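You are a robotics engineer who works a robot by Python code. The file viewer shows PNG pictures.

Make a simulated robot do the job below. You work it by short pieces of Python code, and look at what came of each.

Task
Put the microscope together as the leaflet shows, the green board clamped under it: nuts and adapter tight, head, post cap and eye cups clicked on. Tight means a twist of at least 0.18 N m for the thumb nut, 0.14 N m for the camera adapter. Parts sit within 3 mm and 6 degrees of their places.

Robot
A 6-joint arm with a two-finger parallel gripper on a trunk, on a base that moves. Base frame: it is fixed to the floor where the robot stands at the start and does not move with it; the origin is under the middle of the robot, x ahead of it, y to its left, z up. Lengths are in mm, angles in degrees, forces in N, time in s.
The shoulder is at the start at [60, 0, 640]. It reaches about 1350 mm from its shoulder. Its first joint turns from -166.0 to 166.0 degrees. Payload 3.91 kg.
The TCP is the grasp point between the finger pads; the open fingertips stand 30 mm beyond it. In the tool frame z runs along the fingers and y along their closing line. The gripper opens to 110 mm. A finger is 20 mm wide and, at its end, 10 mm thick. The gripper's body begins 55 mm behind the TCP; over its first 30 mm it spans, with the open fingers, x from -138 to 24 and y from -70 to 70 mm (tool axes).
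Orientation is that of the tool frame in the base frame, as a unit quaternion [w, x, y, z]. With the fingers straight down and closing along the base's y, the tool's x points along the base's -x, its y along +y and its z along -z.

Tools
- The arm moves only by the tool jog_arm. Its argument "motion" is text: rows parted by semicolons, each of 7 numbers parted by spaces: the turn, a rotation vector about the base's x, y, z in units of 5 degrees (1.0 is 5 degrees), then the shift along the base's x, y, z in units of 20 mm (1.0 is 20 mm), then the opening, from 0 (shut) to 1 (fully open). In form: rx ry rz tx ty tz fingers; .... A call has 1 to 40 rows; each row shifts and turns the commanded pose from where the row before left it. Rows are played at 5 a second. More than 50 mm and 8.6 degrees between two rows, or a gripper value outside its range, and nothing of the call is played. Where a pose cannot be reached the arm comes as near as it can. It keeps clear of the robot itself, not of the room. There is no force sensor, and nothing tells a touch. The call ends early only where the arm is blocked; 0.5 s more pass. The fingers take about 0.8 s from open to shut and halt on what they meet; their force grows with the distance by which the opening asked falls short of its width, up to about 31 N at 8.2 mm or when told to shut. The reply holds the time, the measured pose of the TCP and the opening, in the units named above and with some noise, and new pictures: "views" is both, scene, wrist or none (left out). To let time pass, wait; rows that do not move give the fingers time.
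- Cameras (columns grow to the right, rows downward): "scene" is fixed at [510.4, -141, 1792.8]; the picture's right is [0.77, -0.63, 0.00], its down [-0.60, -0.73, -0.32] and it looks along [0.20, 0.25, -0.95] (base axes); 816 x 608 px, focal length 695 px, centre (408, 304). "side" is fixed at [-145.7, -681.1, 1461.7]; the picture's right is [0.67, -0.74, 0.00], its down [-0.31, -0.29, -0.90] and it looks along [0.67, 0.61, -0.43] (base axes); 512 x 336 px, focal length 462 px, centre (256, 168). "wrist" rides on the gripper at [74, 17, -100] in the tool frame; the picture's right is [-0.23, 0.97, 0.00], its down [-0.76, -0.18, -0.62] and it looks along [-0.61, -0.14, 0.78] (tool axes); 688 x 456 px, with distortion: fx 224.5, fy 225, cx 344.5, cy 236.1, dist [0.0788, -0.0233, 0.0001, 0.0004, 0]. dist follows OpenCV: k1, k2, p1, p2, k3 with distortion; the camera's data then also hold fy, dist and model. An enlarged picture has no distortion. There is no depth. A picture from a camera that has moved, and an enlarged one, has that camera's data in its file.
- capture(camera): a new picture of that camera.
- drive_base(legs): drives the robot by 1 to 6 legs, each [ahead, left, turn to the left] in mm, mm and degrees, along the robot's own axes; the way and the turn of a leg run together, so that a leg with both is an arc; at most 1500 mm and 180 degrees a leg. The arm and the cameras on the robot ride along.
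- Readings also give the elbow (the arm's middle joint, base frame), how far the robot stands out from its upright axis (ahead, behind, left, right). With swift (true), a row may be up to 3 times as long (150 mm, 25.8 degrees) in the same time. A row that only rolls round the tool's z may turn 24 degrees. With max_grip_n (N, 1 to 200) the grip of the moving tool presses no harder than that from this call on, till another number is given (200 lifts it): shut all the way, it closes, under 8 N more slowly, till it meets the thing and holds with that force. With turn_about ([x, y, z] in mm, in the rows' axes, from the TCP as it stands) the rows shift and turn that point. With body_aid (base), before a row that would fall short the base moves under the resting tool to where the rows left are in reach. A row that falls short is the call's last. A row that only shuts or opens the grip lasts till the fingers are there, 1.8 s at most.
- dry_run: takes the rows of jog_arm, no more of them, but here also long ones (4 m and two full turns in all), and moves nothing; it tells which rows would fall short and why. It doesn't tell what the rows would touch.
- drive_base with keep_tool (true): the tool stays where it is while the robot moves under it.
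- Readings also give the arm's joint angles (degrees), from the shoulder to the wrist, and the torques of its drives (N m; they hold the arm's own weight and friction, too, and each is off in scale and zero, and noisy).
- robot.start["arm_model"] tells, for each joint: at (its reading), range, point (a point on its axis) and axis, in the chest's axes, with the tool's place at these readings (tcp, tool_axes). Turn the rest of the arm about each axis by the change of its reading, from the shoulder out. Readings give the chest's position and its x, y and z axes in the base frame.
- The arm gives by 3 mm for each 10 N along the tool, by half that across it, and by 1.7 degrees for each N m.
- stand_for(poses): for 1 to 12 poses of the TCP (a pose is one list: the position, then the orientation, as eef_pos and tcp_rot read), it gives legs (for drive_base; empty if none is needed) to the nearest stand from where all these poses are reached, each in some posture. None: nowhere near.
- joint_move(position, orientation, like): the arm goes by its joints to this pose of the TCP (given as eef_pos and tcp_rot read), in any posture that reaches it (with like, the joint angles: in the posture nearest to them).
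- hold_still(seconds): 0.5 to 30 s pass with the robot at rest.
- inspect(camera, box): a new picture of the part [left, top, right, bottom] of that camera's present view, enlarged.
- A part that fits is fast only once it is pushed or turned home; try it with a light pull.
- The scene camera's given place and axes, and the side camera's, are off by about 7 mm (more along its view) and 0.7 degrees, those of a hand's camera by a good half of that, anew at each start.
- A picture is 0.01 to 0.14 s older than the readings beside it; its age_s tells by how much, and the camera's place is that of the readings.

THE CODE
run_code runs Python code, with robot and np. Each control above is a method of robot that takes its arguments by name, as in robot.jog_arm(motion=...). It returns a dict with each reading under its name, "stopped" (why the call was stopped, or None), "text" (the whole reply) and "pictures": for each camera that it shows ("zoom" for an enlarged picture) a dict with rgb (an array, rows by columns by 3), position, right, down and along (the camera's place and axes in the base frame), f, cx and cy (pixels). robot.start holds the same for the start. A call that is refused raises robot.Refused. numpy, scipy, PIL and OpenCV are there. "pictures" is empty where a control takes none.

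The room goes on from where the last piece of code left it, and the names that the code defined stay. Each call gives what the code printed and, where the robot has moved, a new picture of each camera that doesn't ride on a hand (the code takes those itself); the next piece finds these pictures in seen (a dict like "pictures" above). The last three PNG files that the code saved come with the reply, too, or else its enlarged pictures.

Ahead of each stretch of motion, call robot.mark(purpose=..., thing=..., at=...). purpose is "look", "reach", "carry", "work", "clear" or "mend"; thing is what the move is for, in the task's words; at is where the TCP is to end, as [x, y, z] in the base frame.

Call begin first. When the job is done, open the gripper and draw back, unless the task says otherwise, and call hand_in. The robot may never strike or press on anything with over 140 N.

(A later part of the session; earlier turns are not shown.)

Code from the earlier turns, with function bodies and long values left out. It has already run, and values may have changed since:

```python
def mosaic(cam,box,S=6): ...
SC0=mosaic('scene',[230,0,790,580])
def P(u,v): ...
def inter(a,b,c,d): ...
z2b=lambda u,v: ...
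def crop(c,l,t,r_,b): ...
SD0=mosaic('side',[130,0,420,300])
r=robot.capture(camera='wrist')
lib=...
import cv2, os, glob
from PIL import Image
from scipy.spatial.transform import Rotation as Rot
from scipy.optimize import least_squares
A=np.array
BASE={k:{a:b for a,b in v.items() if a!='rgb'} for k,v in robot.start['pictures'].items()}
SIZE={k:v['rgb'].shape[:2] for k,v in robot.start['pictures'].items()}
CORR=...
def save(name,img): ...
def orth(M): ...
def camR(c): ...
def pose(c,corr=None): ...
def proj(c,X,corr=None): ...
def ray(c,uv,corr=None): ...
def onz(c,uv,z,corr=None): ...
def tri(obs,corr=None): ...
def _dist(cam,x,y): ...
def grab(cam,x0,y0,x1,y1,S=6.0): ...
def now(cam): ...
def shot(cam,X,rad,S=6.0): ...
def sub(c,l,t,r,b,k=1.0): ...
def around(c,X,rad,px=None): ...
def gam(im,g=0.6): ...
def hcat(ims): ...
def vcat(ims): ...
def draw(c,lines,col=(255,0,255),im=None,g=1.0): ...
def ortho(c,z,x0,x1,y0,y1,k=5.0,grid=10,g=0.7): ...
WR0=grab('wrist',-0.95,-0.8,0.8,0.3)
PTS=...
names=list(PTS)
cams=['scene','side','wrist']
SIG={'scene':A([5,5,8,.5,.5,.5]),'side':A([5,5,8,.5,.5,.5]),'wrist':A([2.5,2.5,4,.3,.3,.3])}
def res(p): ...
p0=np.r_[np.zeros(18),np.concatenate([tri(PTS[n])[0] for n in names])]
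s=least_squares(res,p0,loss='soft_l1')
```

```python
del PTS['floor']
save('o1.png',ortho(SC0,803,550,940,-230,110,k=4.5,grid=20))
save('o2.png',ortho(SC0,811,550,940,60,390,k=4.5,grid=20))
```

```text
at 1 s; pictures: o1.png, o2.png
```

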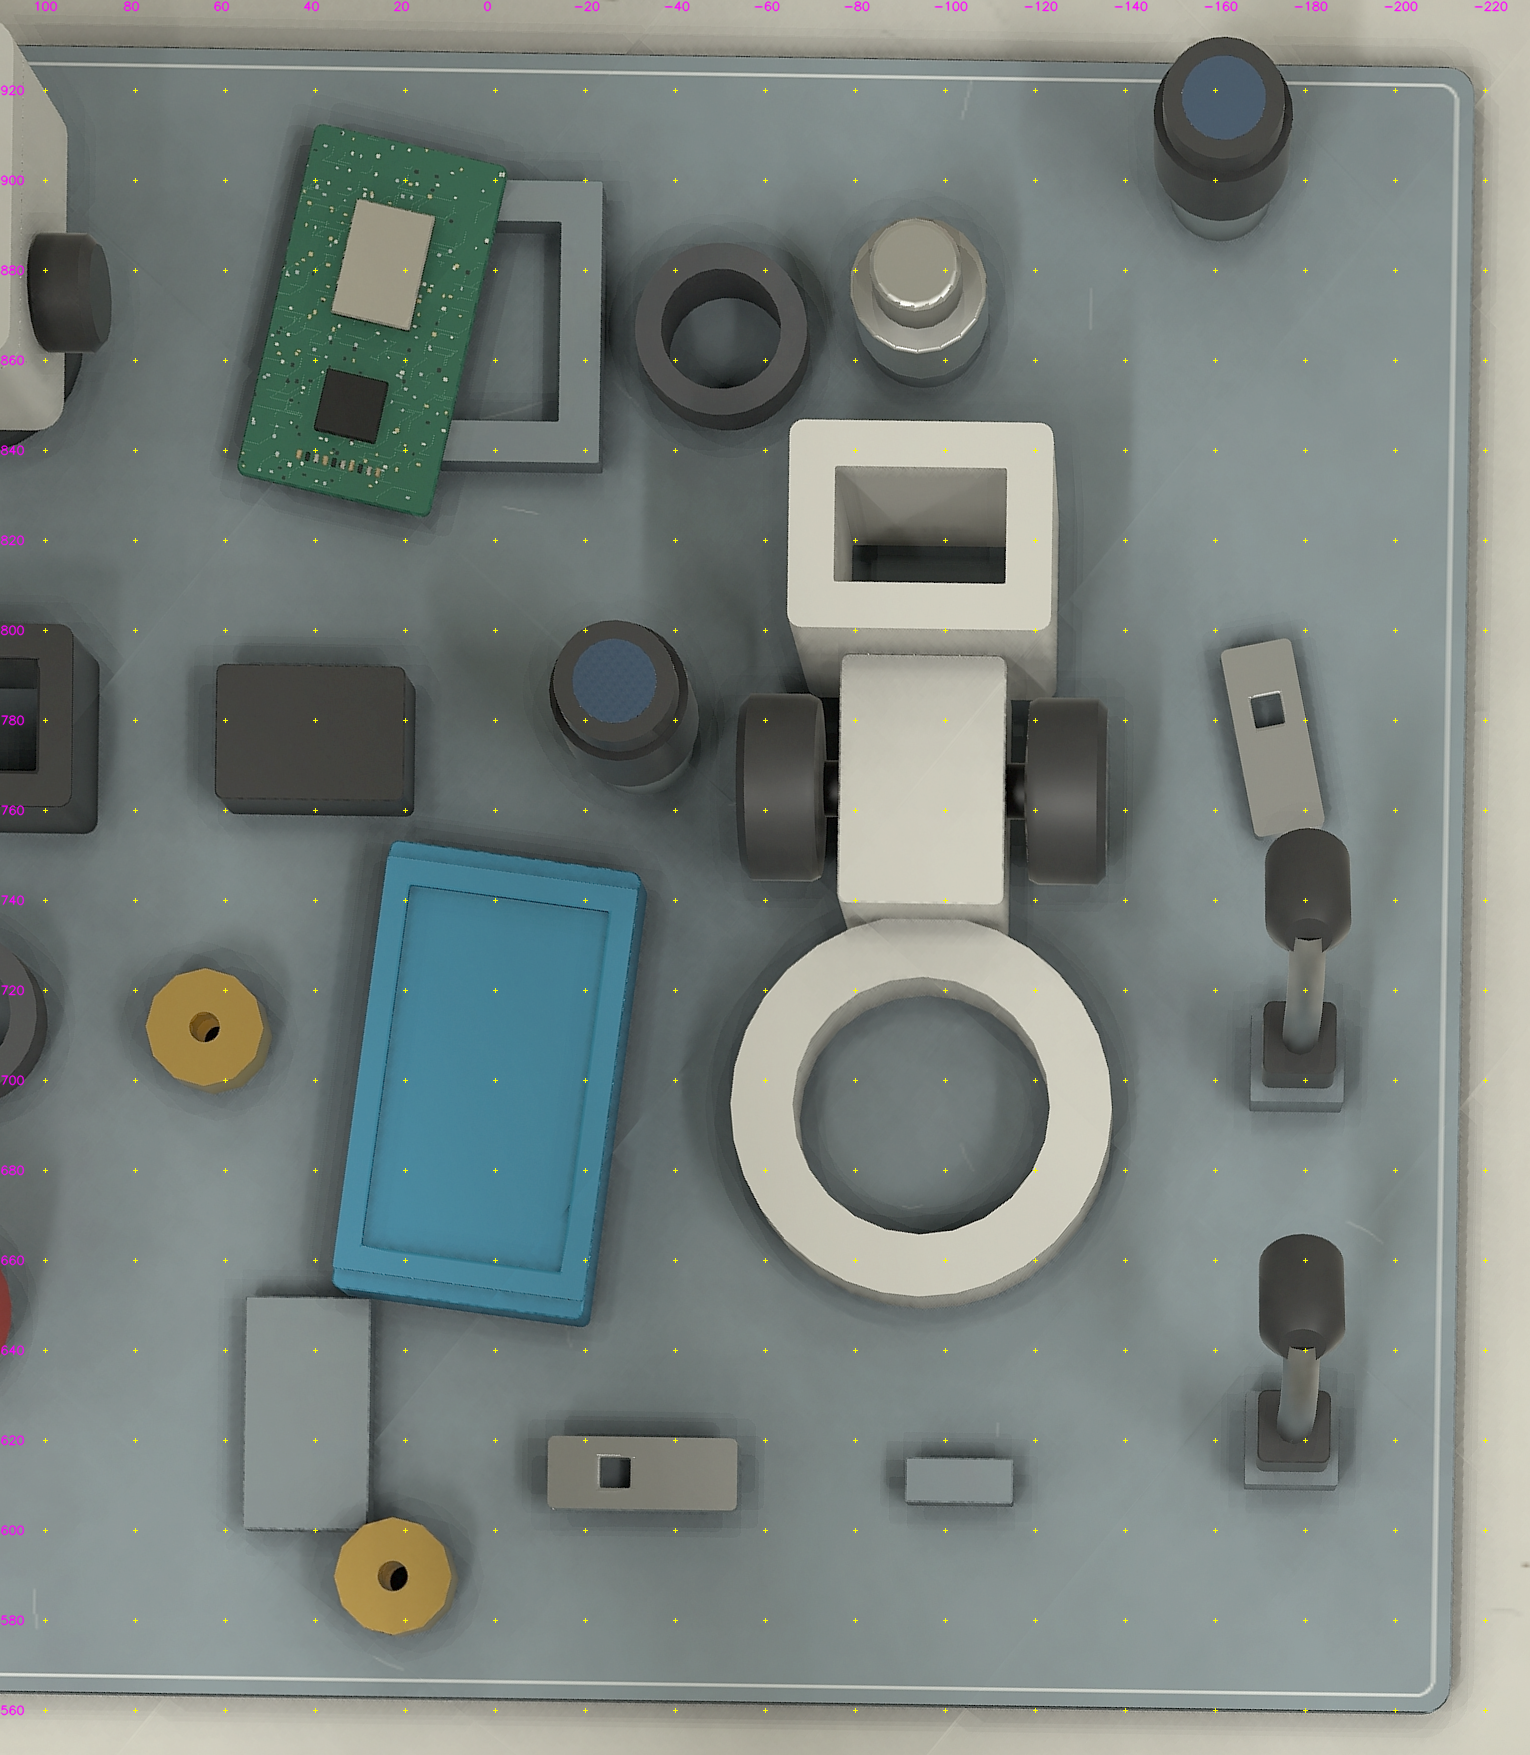

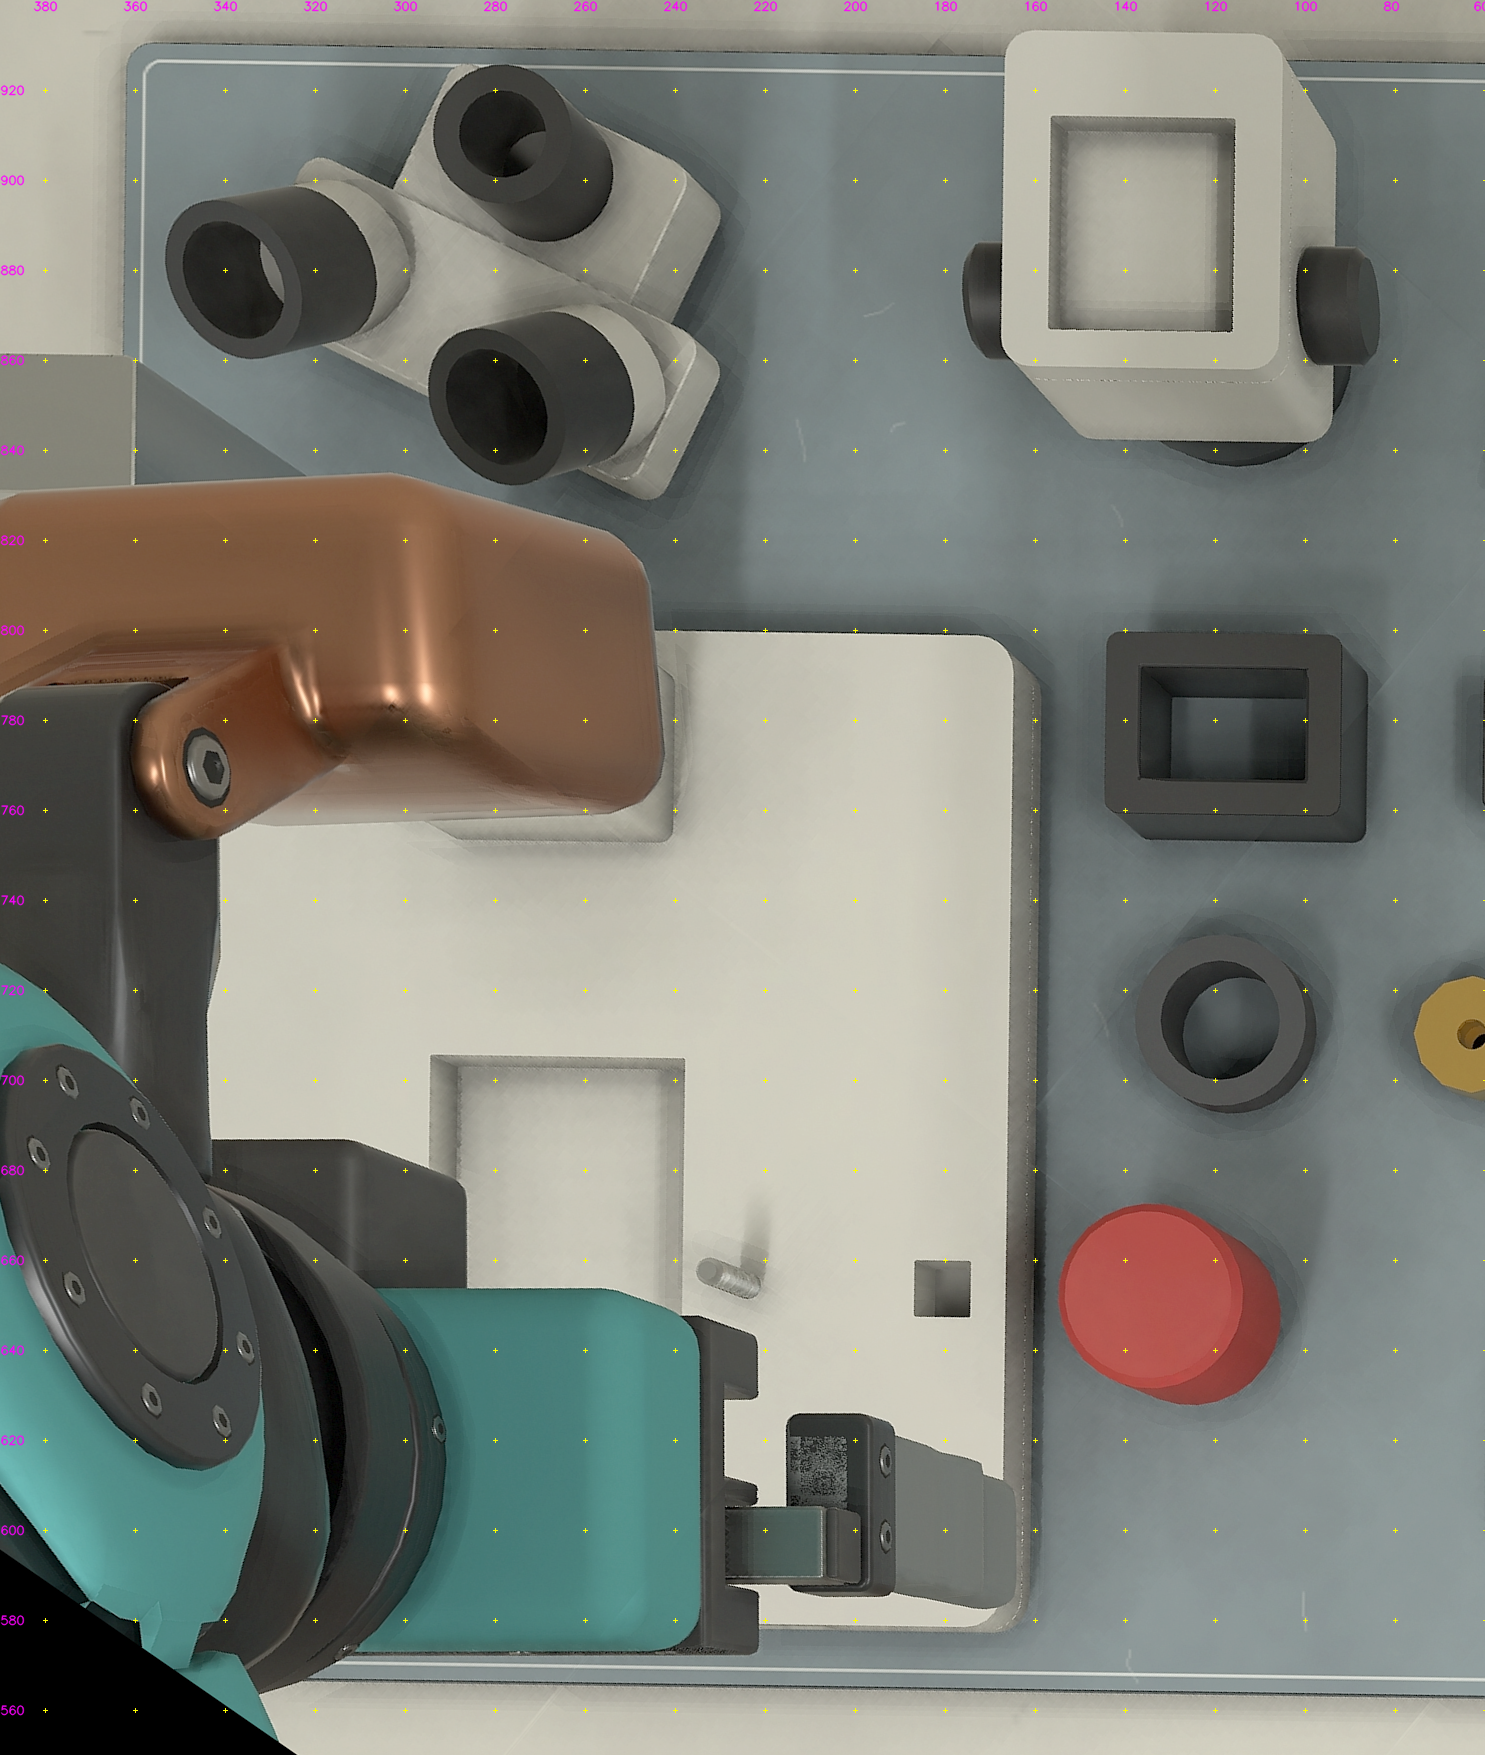

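```python
lib2=r'''
from scipy.ndimage import map_coordinates, gaussian_filter1d
def Rz(a): return Rot.from_euler('z',a,degrees=True).as_matrix()
def RM(yaw,pitch=0,roll=0): return Rot.from_euler('ZYX',[yaw,pitch,roll],degrees=True).as_matrix()
def seg(a,b,n=12,m=0.0):
    a=A(a,float);b=A(b,float);L=np.linalg.norm(b-a);t=np.linspace(m/L,1-m/L,n)[:,None];return a+(b-a)*t
def rect(w,h,z=0,n=12,m=1.0,c=(0,0),p=''):
    x,y=w/2,h/2;o=A([c[0],c[1],0])
    return {p+'F':seg([x,-y,z],[x,y,z],n,m)+o,p+'N':seg([-x,-y,z],[-x,y,z],n,m)+o,p+'L':seg([-x,y,z],[x,y,z],n,m)+o,p+'R':seg([-x,-y,z],[x,-y,z],n,m)+o}
def circ(r,z=0,n=48,a0=0,a1=360,c=(0,0)):
    t=np.radians(np.linspace(a0,a1,n));return np.stack([c[0]+r*np.cos(t),c[1]+r*np.sin(t),np.full(n,z,float)],1)
def sil(r,z0,z1,cp,n=10,c=(0,0),p='s'):
    d=cp[:2]-A(c);D=np.linalg.norm(d);a=np.arctan2(d[1],d[0]);b=np.arccos(min(r/D,1))
    return {p+k:seg([c[0]+r*np.cos(a+s*b),c[1]+r*np.sin(a+s*b),z0],[c[0]+r*np.cos(a+s*b),c[1]+r*np.sin(a+s*b),z1],n) for k,s in(('0',1),('1',-1))}
def arc(r,z,cp,near=True,half=80,n=24,c=(0,0)):
    a=np.degrees(np.arctan2(cp[1]-c[1],cp[0]-c[0]))+(0 if near else 180);return circ(r,z,n,a-half,a+half,c)
class Shape:
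    def __init__(s,fn,free,**p):
        s.fn=fn;s.p=dict(x=0,y=0,z=0,yaw=0,pitch=0,roll=0);s.p.update(p);s.free=free.split();s.obs=[]
    def frame(s,c=None):
        p=s.p;R=RM(p['yaw'],p['pitch'],p['roll']);t=A([p['x'],p['y'],p['z']],float)
        if c is not None and getattr(s,'tool',False):
            tp,tR=c['tcp'];return tp+tR@t,tR@R
        return t,R
    def curves(s,c):
        t,R=s.frame(c);cp=(pose(c)[0]-t)@R
        return {k:v@R.T+t for k,v in s.fn(s.p,cp).items()}
    def __repr__(s): return ' '.join('%s=%.2f'%(k,v) for k,v in s.p.items() if k in s.free or v!=0)
def edges(c,P3,d,ridge=False,thr=2.0,pol=0):
    uv=proj(c,P3);t=np.gradient(uv,axis=0);t/=np.linalg.norm(t,axis=1,keepdims=True)+1e-9;n=np.stack([-t[:,1],t[:,0]],1)
    ss=np.arange(-d-3,d+3.01,0.25);tt=np.arange(-2,2.1,1.0)
    G=uv[:,None,None,:]+n[:,None,None,:]*ss[None,:,None,None]+t[:,None,None,:]*tt[None,None,:,None]-0.5
    H,W=c['rgb'].shape[:2]
    ins=(G[...,0].min((1,2))>0)&(G[...,1].min((1,2))>0)&(G[...,0].max((1,2))<W-1)&(G[...,1].max((1,2))<H-1)
    N=len(uv)
    I=cv2.remap(c['rgb'],G[...,0].reshape(N,-1).astype(np.float32),G[...,1].reshape(N,-1).astype(np.float32),cv2.INTER_LINEAR).reshape(N,len(ss),len(tt),3).astype(float).mean(2)
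    if ridge: g=-gaussian_filter1d(I.mean(2),7,axis=1,order=2,mode='nearest')*60
    else:
        gg=gaussian_filter1d(I,3.5,axis=1,order=1,mode='nearest')*4
        g=np.sqrt((gg**2).mean(2))
        if pol: g=g*(gg.mean(2)*pol>0)
    w=np.exp(-0.5*(ss/(1.2*d))**2)*(abs(ss)<=d)
    lm=np.zeros_like(g,bool);lm[:,1:-1]=(g[:,1:-1]>=g[:,:-2])&(g[:,1:-1]>=g[:,2:])
    sc=g*w*lm;k=np.clip(sc.argmax(1),1,len(ss)-2);i=np.arange(N)
    a,b,e=g[i,k-1],g[i,k],g[i,k+1];off=ss[k]+0.25*np.clip(0.5*(a-e)/np.minimum(a-2*b+e,-1e-9),-1,1)
    ok=ins&(sc[i,k]>0)&(b>thr)
    return ok,uv+n*off[:,None],n
def measure(s,c,keys=None,d=4,thr=2.0,ridge=False,mask=None):
    s.obs=[o for o in s.obs if o['c'] is not c]
    cv=s.curves(c);o=dict(c=c,keys=keys,e={},ridge=ridge,thr=thr,mask=mask)
    for k in (keys.split() if keys else cv):
        ok,m,n=edges(c,cv[k],d,ridge,thr)
        if mask is not None: ok&=mask(m,cv[k])
        if ok.sum()>=2: o['e'][k]=(np.where(ok)[0],m[ok],n[ok])
    s.obs.append(o)
def remeasure(s,d=3):
    for o in list(s.obs): measure(s,o['c'],o['keys'],d,o['thr'],o['ridge'],o['mask'])
def ores(s,o):
    cv=s.curves(o['c']);E=o['e']
    if not E: return np.zeros(0)
    X=np.concatenate([cv[k][e[0]] for k,e in E.items()]);m=np.concatenate([e[1] for e in E.values()]);n=np.concatenate([e[2] for e in E.values()])
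    return ((proj(o['c'],X)-m)*n).sum(1)*o['c'].get('wt',1.0)
def fit(s,ds=(6,3,2),free=None,fs=0.7,prior=None):
    fr=s.free if free is None else free.split();p0=dict(s.p)
    for d in ds:
        remeasure(s,d)
        def f(x):
            s.p.update(zip(fr,x));r=[ores(s,o) for o in s.obs]
            r.append(A([(s.p[k]-p0[k])/(prior or {}).get(k,20.) for k in fr]))
            return np.concatenate(r)
        r=least_squares(f,[s.p[k] for k in fr],loss='cauchy',f_scale=max(fs,d/4),diff_step=None,x_scale=1.0);f(r.x)
    return s
def report(s): return repr(s)+' | '+' '.join('%s:%d/%.2f'%(o['c']['name'],len(ores(s,o)),np.median(abs(ores(s,o))) if len(ores(s,o)) else -1) for o in s.obs)
def overlay(s,c,px=500,rad=4,g=0.7,keys=None):
    cv=s.curves(c);v=around(c,np.concatenate(list(cv.values())),rad,px)
    o=[o for o in s.obs if o['c'] is c]
    ks=keys.split() if keys else (o[0]['keys'].split() if o and o[0]['keys'] else list(cv))
    im=draw(v,[cv[k] for k in ks],g=g)
    if o:
        k=v['f']/c['f']
        for e in o[0]['e'].values():
            for m in e[1]:
                u=(m-[c['cx'],c['cy']])*k+[v['cx'],v['cy']]-0.5
                cv2.circle(im,tuple(np.round(u*16).astype(int).tolist()),16,(0,255,0),-1,cv2.LINE_AA,4)
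    return im
def show(s,px=500,rad=4,g=0.7): return hcat([overlay(s,o['c'],px,rad,g) for o in s.obs])
'''
open('lib2.py','w').write(lib2);exec(lib2)
# fresh mosaics with exact sub-pixel bookkeeping
SC1=shot('scene',[[555,-220,789],[935,-220,789],[935,370,789],[555,370,789],[790,290,1035],[901,-161,850]],12)
SD1=shot('side',[[555,-220,789],[935,-220,789],[935,370,789],[555,370,789],[790,290,1035],[575,220,1200]],12)
S={}
def standfn(p,cp):
    d=rect(p['pw'],p['ph'],0,16,2,p='p')
    d.update(rect(p['sw'],p['sw'],0,6,1.5,c=(0,p['sy']),p='l'));d.update(rect(p['sw'],p['sw'],0,6,1.5,c=(0,-p['sy']),p='r'))
    d.update(rect(p['bw'],p['bh'],0,20,10,c=(p['bx'],0),p='b'))
    return d
S['stand']=st=Shape(standfn,'x y z yaw pw ph sw sy bw bh bx',x=655.1,y=266.6,z=810.8,yaw=-0.8,pw=100.4,ph=56.4,sw=12.4,sy=86,bw=220,bh=200,bx=35)
measure(st,SC1,'pF rF rN rL rR bF bR pR',mask=lambda m,X:(X[:,0]>650)&((X[:,1]<240)|(abs(X[:,0]-705)<5)))
measure(st,SD1,'pF pN pL lF lN lL lR rF rN rL rR bN bR')
measure(st,WR0,'pF pN pL pR lF lN lL lR rF rN rL rR bL bR bN')
fit(st);print(report(st));save('a.png',show(st,700))
```

```text
x=655.28 y=266.77 z=810.68 yaw=-0.81 pw=100.21 ph=56.60 sw=12.49 sy=86.10 bw=219.87 bh=200.33 bx=34.99 | scene:62/0.25 side:132/0.28 wrist:163/0.18
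at 1 s; pictures: none, as the robot has not moved
```

View /workdir/runs/start0/a.png

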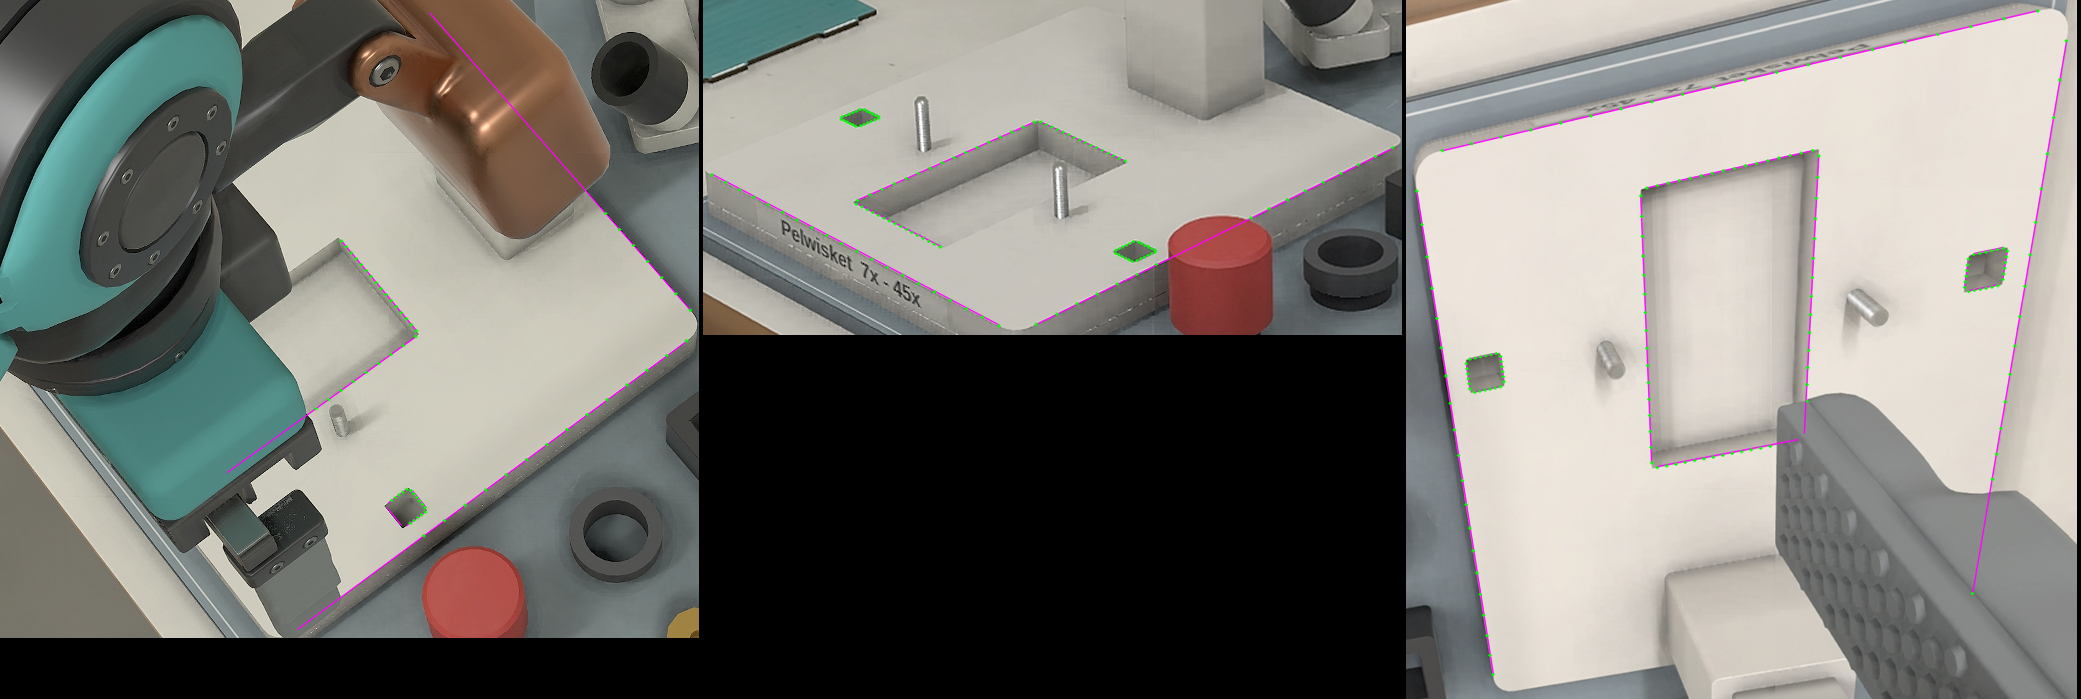

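```python
_cnt=[0]
def save(name,img):
    h,w=img.shape[:2];k=min(1,1990/max(h,w))
    if k<1: img=cv2.resize(img,None,fx=k,fy=k,interpolation=cv2.INTER_AREA)
    Image.fromarray(np.ascontiguousarray(img)).save(name)
def look(X,rad,views=None,px=600,g=0.65): return hcat([gam(around(c,X,rad,px)['rgb'],g) for c in (views or [SC1,SD1,WR0])])
save('a.png',vcat([look([700,2,800],62),look([868,22,799],52)]))
save('b.png',vcat([look([612,-33,800],28),look([776,-173,795],28)]))
save('c.png',vcat([look([589,22,800],20),look([622,-177,830],55)]))
```

```text
at 1 s; pictures: a.png, b.png, c.png
```

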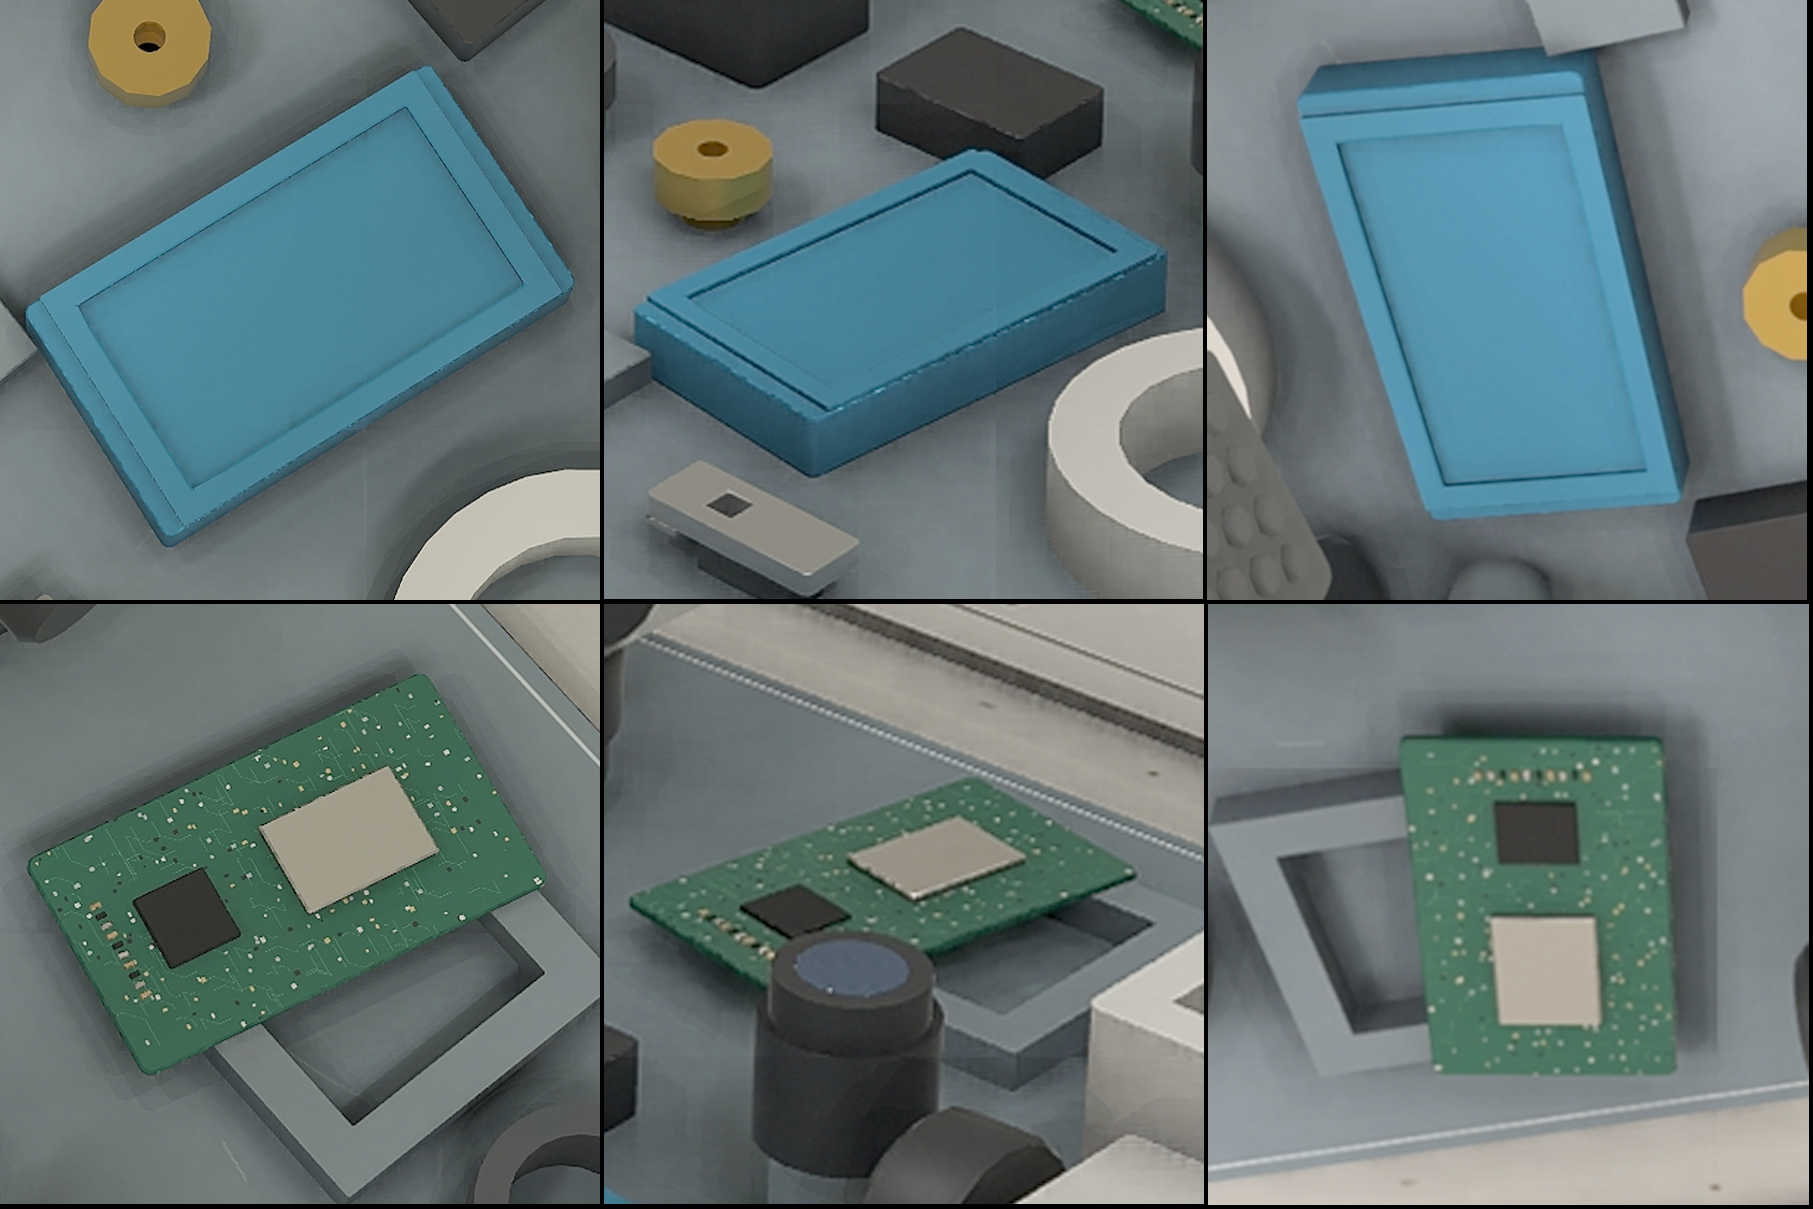

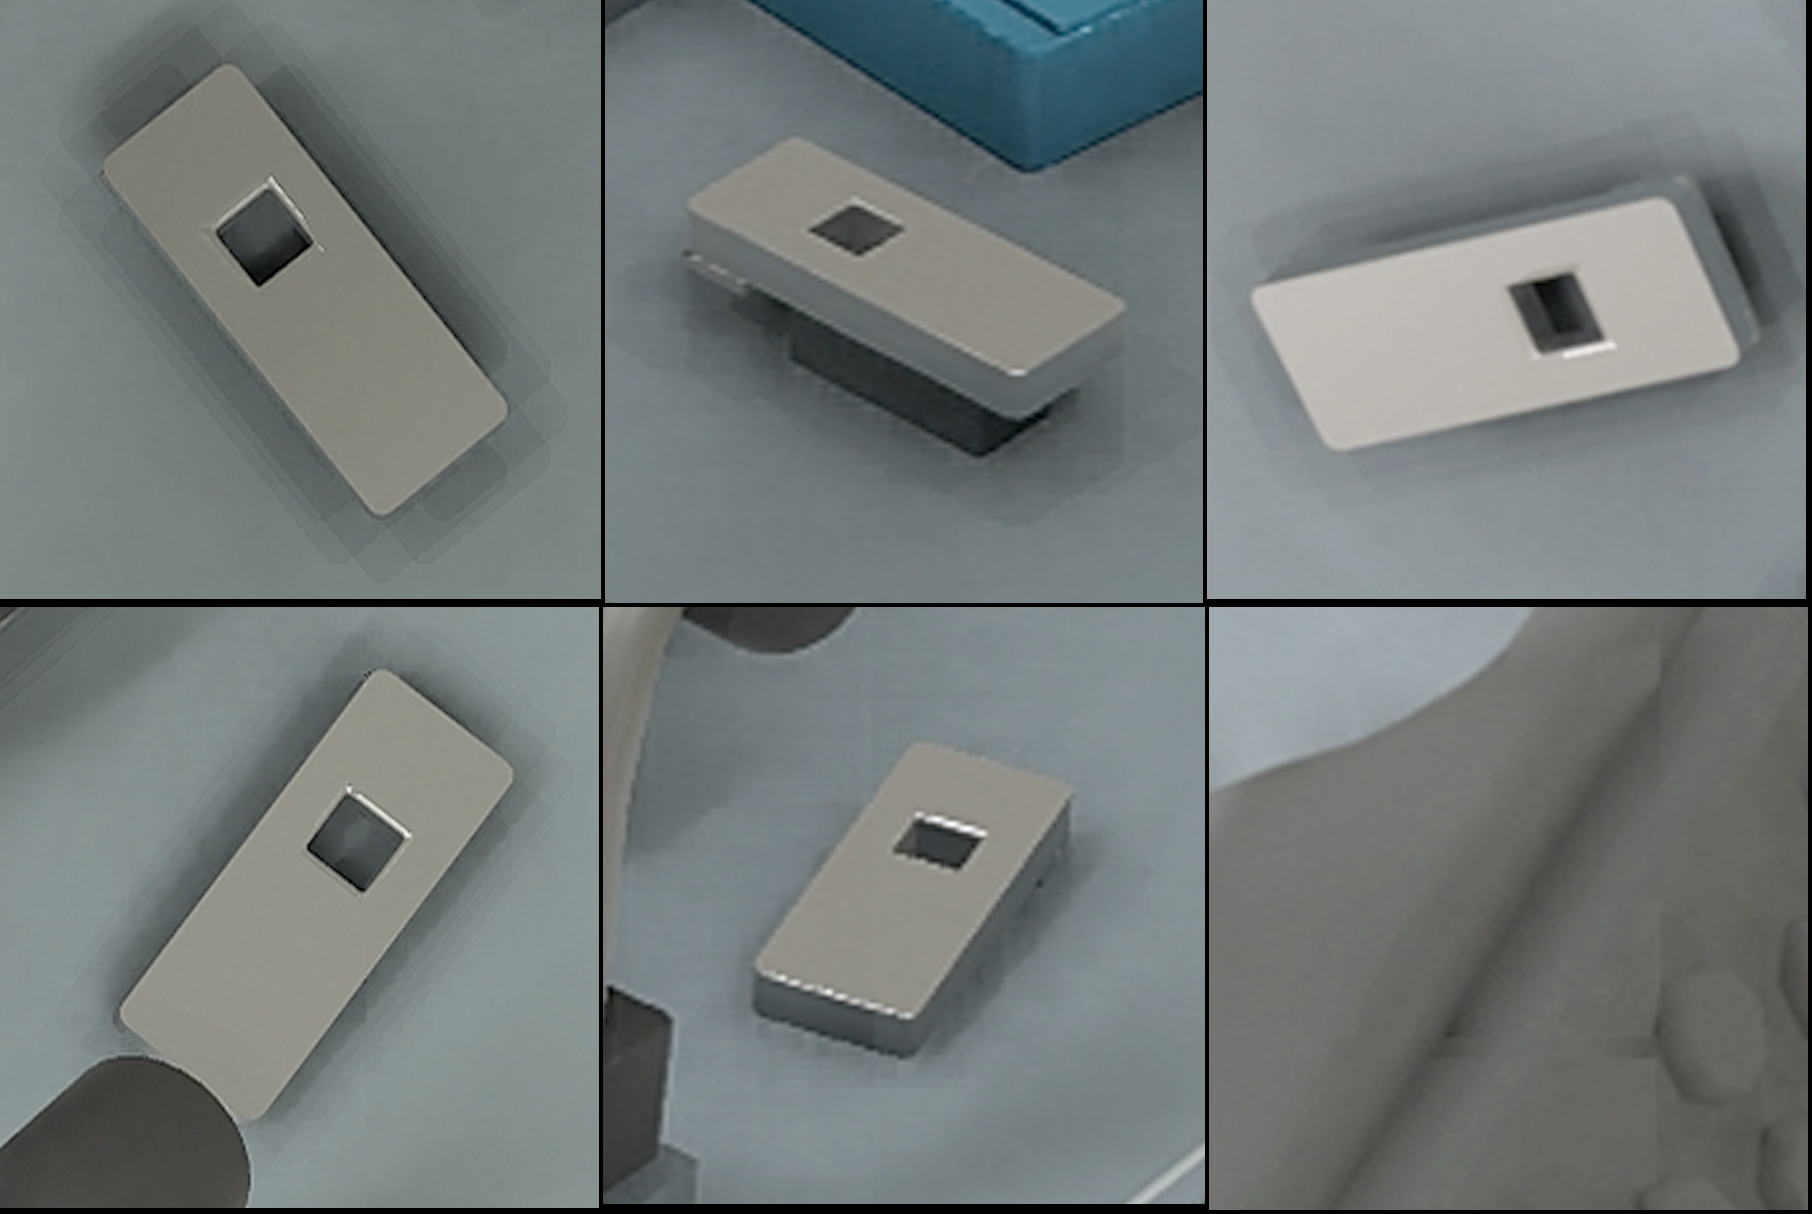

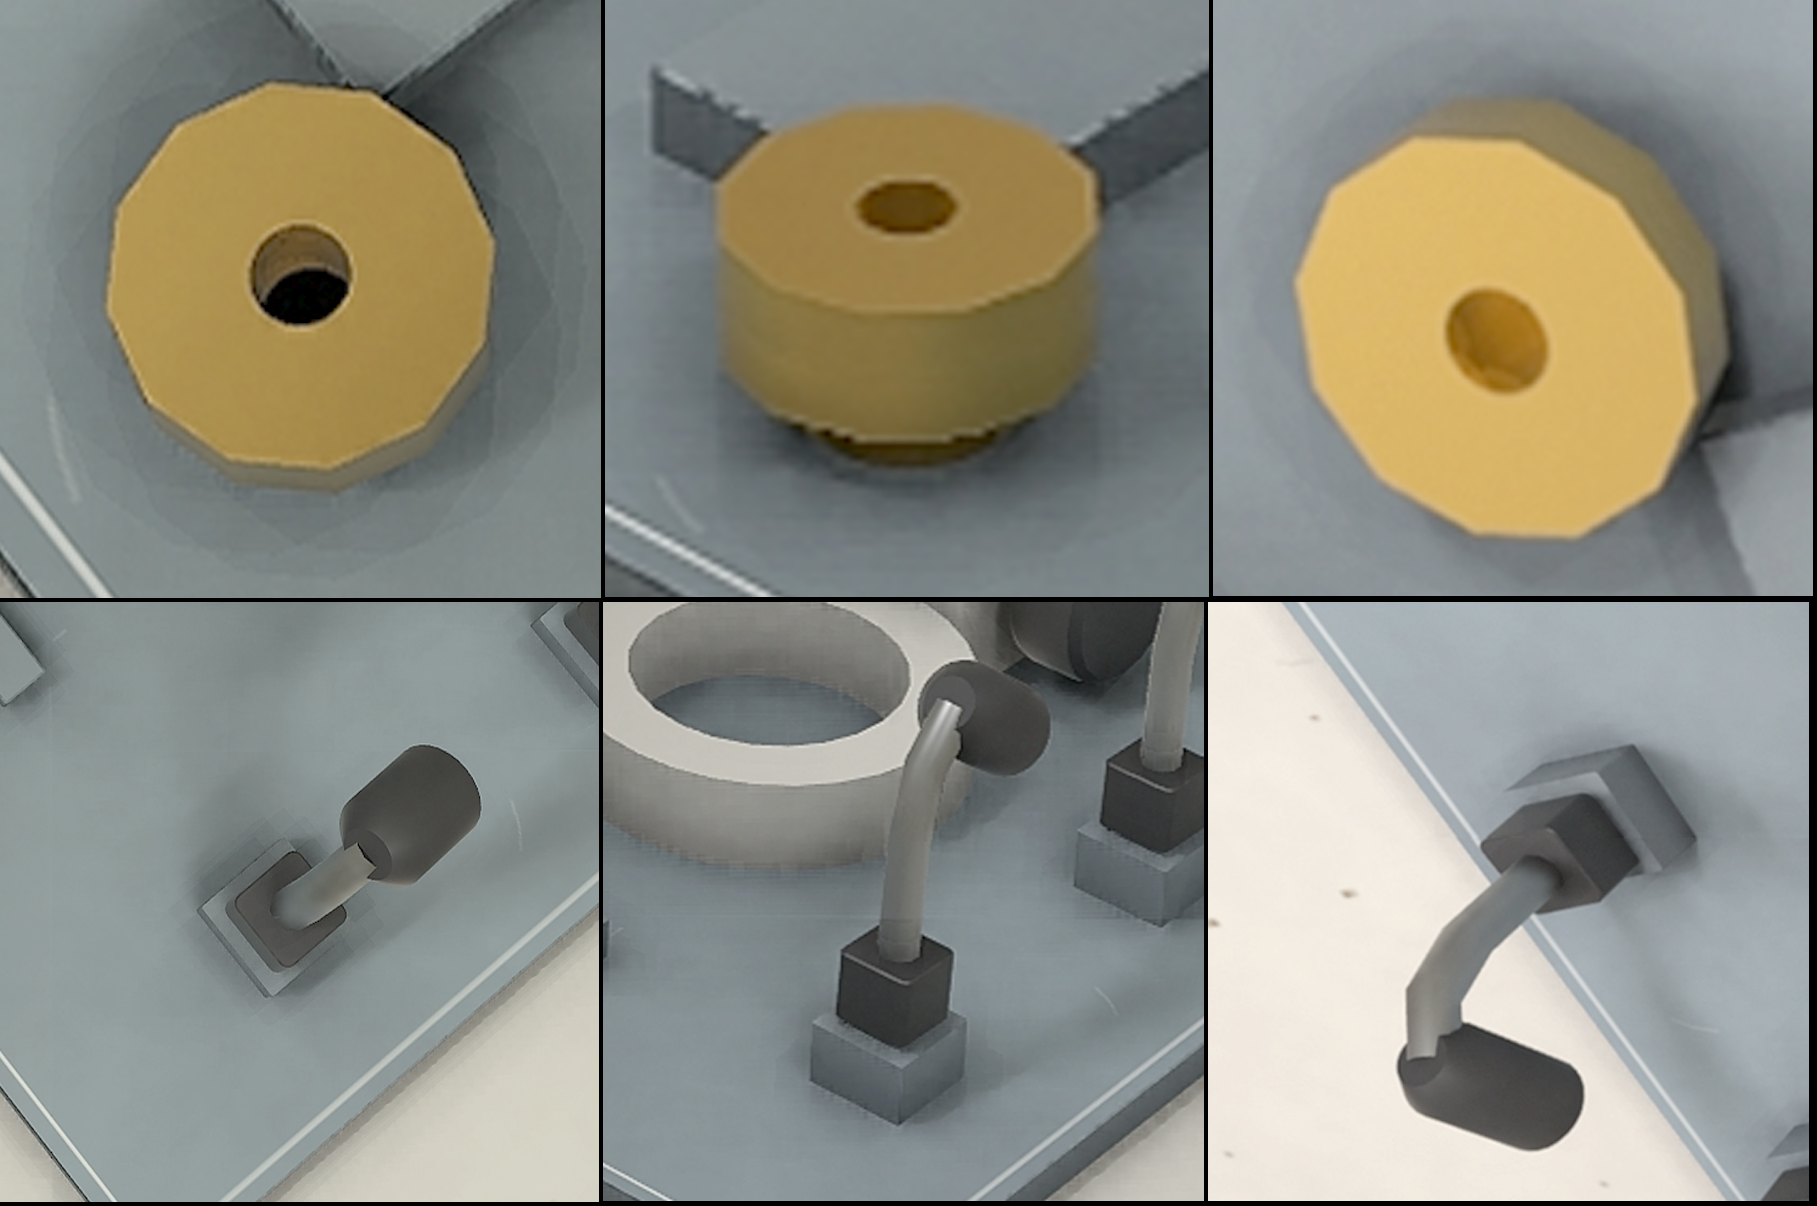

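```python
def poly(r,z,n=12,k=4,m=0.8):
    a=np.radians(np.arange(n+1)*360/n);P=np.stack([r*np.cos(a),r*np.sin(a),np.full(n+1,z,float)],1)
    return {'e%d'%i:seg(P[i],P[i+1],k,m) for i in range(n)}
def mk(name,fn,free,views,ds=(6,3,2),**p):
    s=S[name]=Shape(fn,free,**p)
    for v in views: measure(s,*v) if isinstance(v,tuple) else measure(s,v)
    fit(s,ds);print(name,report(s));return s
def platefn(p,cp):
    d=rect(p['iw'],p['ih'],0,14,2,p='i');d.update(rect(p['w'],p['h'],-p['t1'],14,5,p='o'));d.update(rect(p['w'],p['h'],-p['t'],14,5,p='b'));d.update(rect(p['rw'],p['h'],0,14,5,p='r'));return d
mk('plate',platefn,'x y z yaw iw ih w h t1 t rw',[(SC1,'iF iL iN oF rL rN bN bR'),(SD1,'iF iL bN bR rL rN'),(WR0,'iN iR iF rR rN bN bL oN')],x=700.5,y=2,z=804,yaw=-7.6,iw=80.6,ih=44.6,w=99.4,h=55.8,t1=1.2,t=15,rw=92.6)
def boardfn(p,cp):
    d=rect(p['w'],p['h'],0,14,3,p='o');d.update(rect(p['w'],p['h'],-p['t'],14,3,p='b'));d.update(rect(p['sw'],p['sh'],p['sz'],8,2,c=(p['sx'],p['sy']),p='s'));return d
mk('board',boardfn,'x y z yaw pitch roll t sw sh sz sx sy w h',[(SC1,'oF oL bN bR sF sN sL sR'),(SD1,'oF oL bN bR sF sL sR sN'),(WR0,'oF oR bN bL sF sR sL sN')],x=868.5,y=27.2,z=800.5,yaw=-12.7,w=80,h=44,t=1.6,sw=26,sh=18,sz=1.8,sx=13,sy=0)
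def clampfn(p,cp):
    d=rect(p['w'],p['h'],0,10,2,c=(p['ox'],0),p='o');d.update(rect(p['hw'],p['hw'],0,4,1.2,p='h'));return d
mk('cl1',clampfn,'x y z yaw w h ox hw',[SC1,SD1,WR0],x=612.6,y=-26.4,z=804.9,yaw=-90.7,w=42,h=16,ox=6.3,hw=7)
mk('cl2',clampfn,'x y z yaw pitch',[SC1,SD1],x=783.8,y=-171.9,z=797.8,yaw=-170,pitch=2,**{k:S['cl1'].p[k] for k in('w','h','ox','hw')})
def nutfn(p,cp):
    d=poly(p['r'],0);d['h']=circ(p['hr'],0,24);return d
mk('nutA',nutfn,'x y z yaw r hr',[SC1,SD1,WR0],x=589.5,y=22.1,z=806.9,yaw=0,r=13,hr=3.4)
mk('nutB',nutfn,'x y z yaw r hr',[SC1,SD1,WR0],x=710.7,y=63.6,z=807.6,yaw=0,r=13,hr=3.4)
save('a.png',vcat([show(S['plate'],640),show(S['board'],640)]))
save('b.png',vcat([show(S['cl1'],400),show(S['cl2'],400),show(S['nutA'],400),show(S['nutB'],400)]))
```

```text
plate x=699.57 y=1.71 z=806.52 yaw=-7.70 iw=81.21 ih=44.79 w=99.70 h=55.96 t1=1.06 t=15.49 rw=91.40 | scene:112/0.17 side:83/0.14 wrist:112/0.39
board x=869.64 y=27.55 z=800.25 yaw=-13.00 pitch=-0.11 roll=0.66 w=80.69 h=43.89 t=-0.62 sw=25.88 sh=17.81 sz=1.82 sx=12.16 sy=0.20 | scene:88/0.15 side:86/0.24 wrist:87/0.83
cl1 x=612.61 y=-26.87 z=804.91 yaw=-90.85 w=42.04 h=16.11 ox=6.01 hw=6.78 | scene:56/0.37 side:56/0.29 wrist:56/0.50
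cl2 x=783.44 y=-171.84 z=797.70 yaw=-168.99 pitch=3.52 w=42.04 h=16.11 ox=6.01 hw=6.78 | scene:56/0.15 side:56/0.20
nutA x=589.53 y=22.13 z=806.91 yaw=0.14 r=13.01 hr=3.30 | scene:72/0.33 side:72/0.23 wrist:72/0.79
nutB x=710.96 y=63.66 z=807.23 yaw=-0.87 r=13.03 hr=3.30 | scene:72/0.13 side:72/0.27 wrist:72/0.87
at 1 s; pictures: a.png, b.png
```

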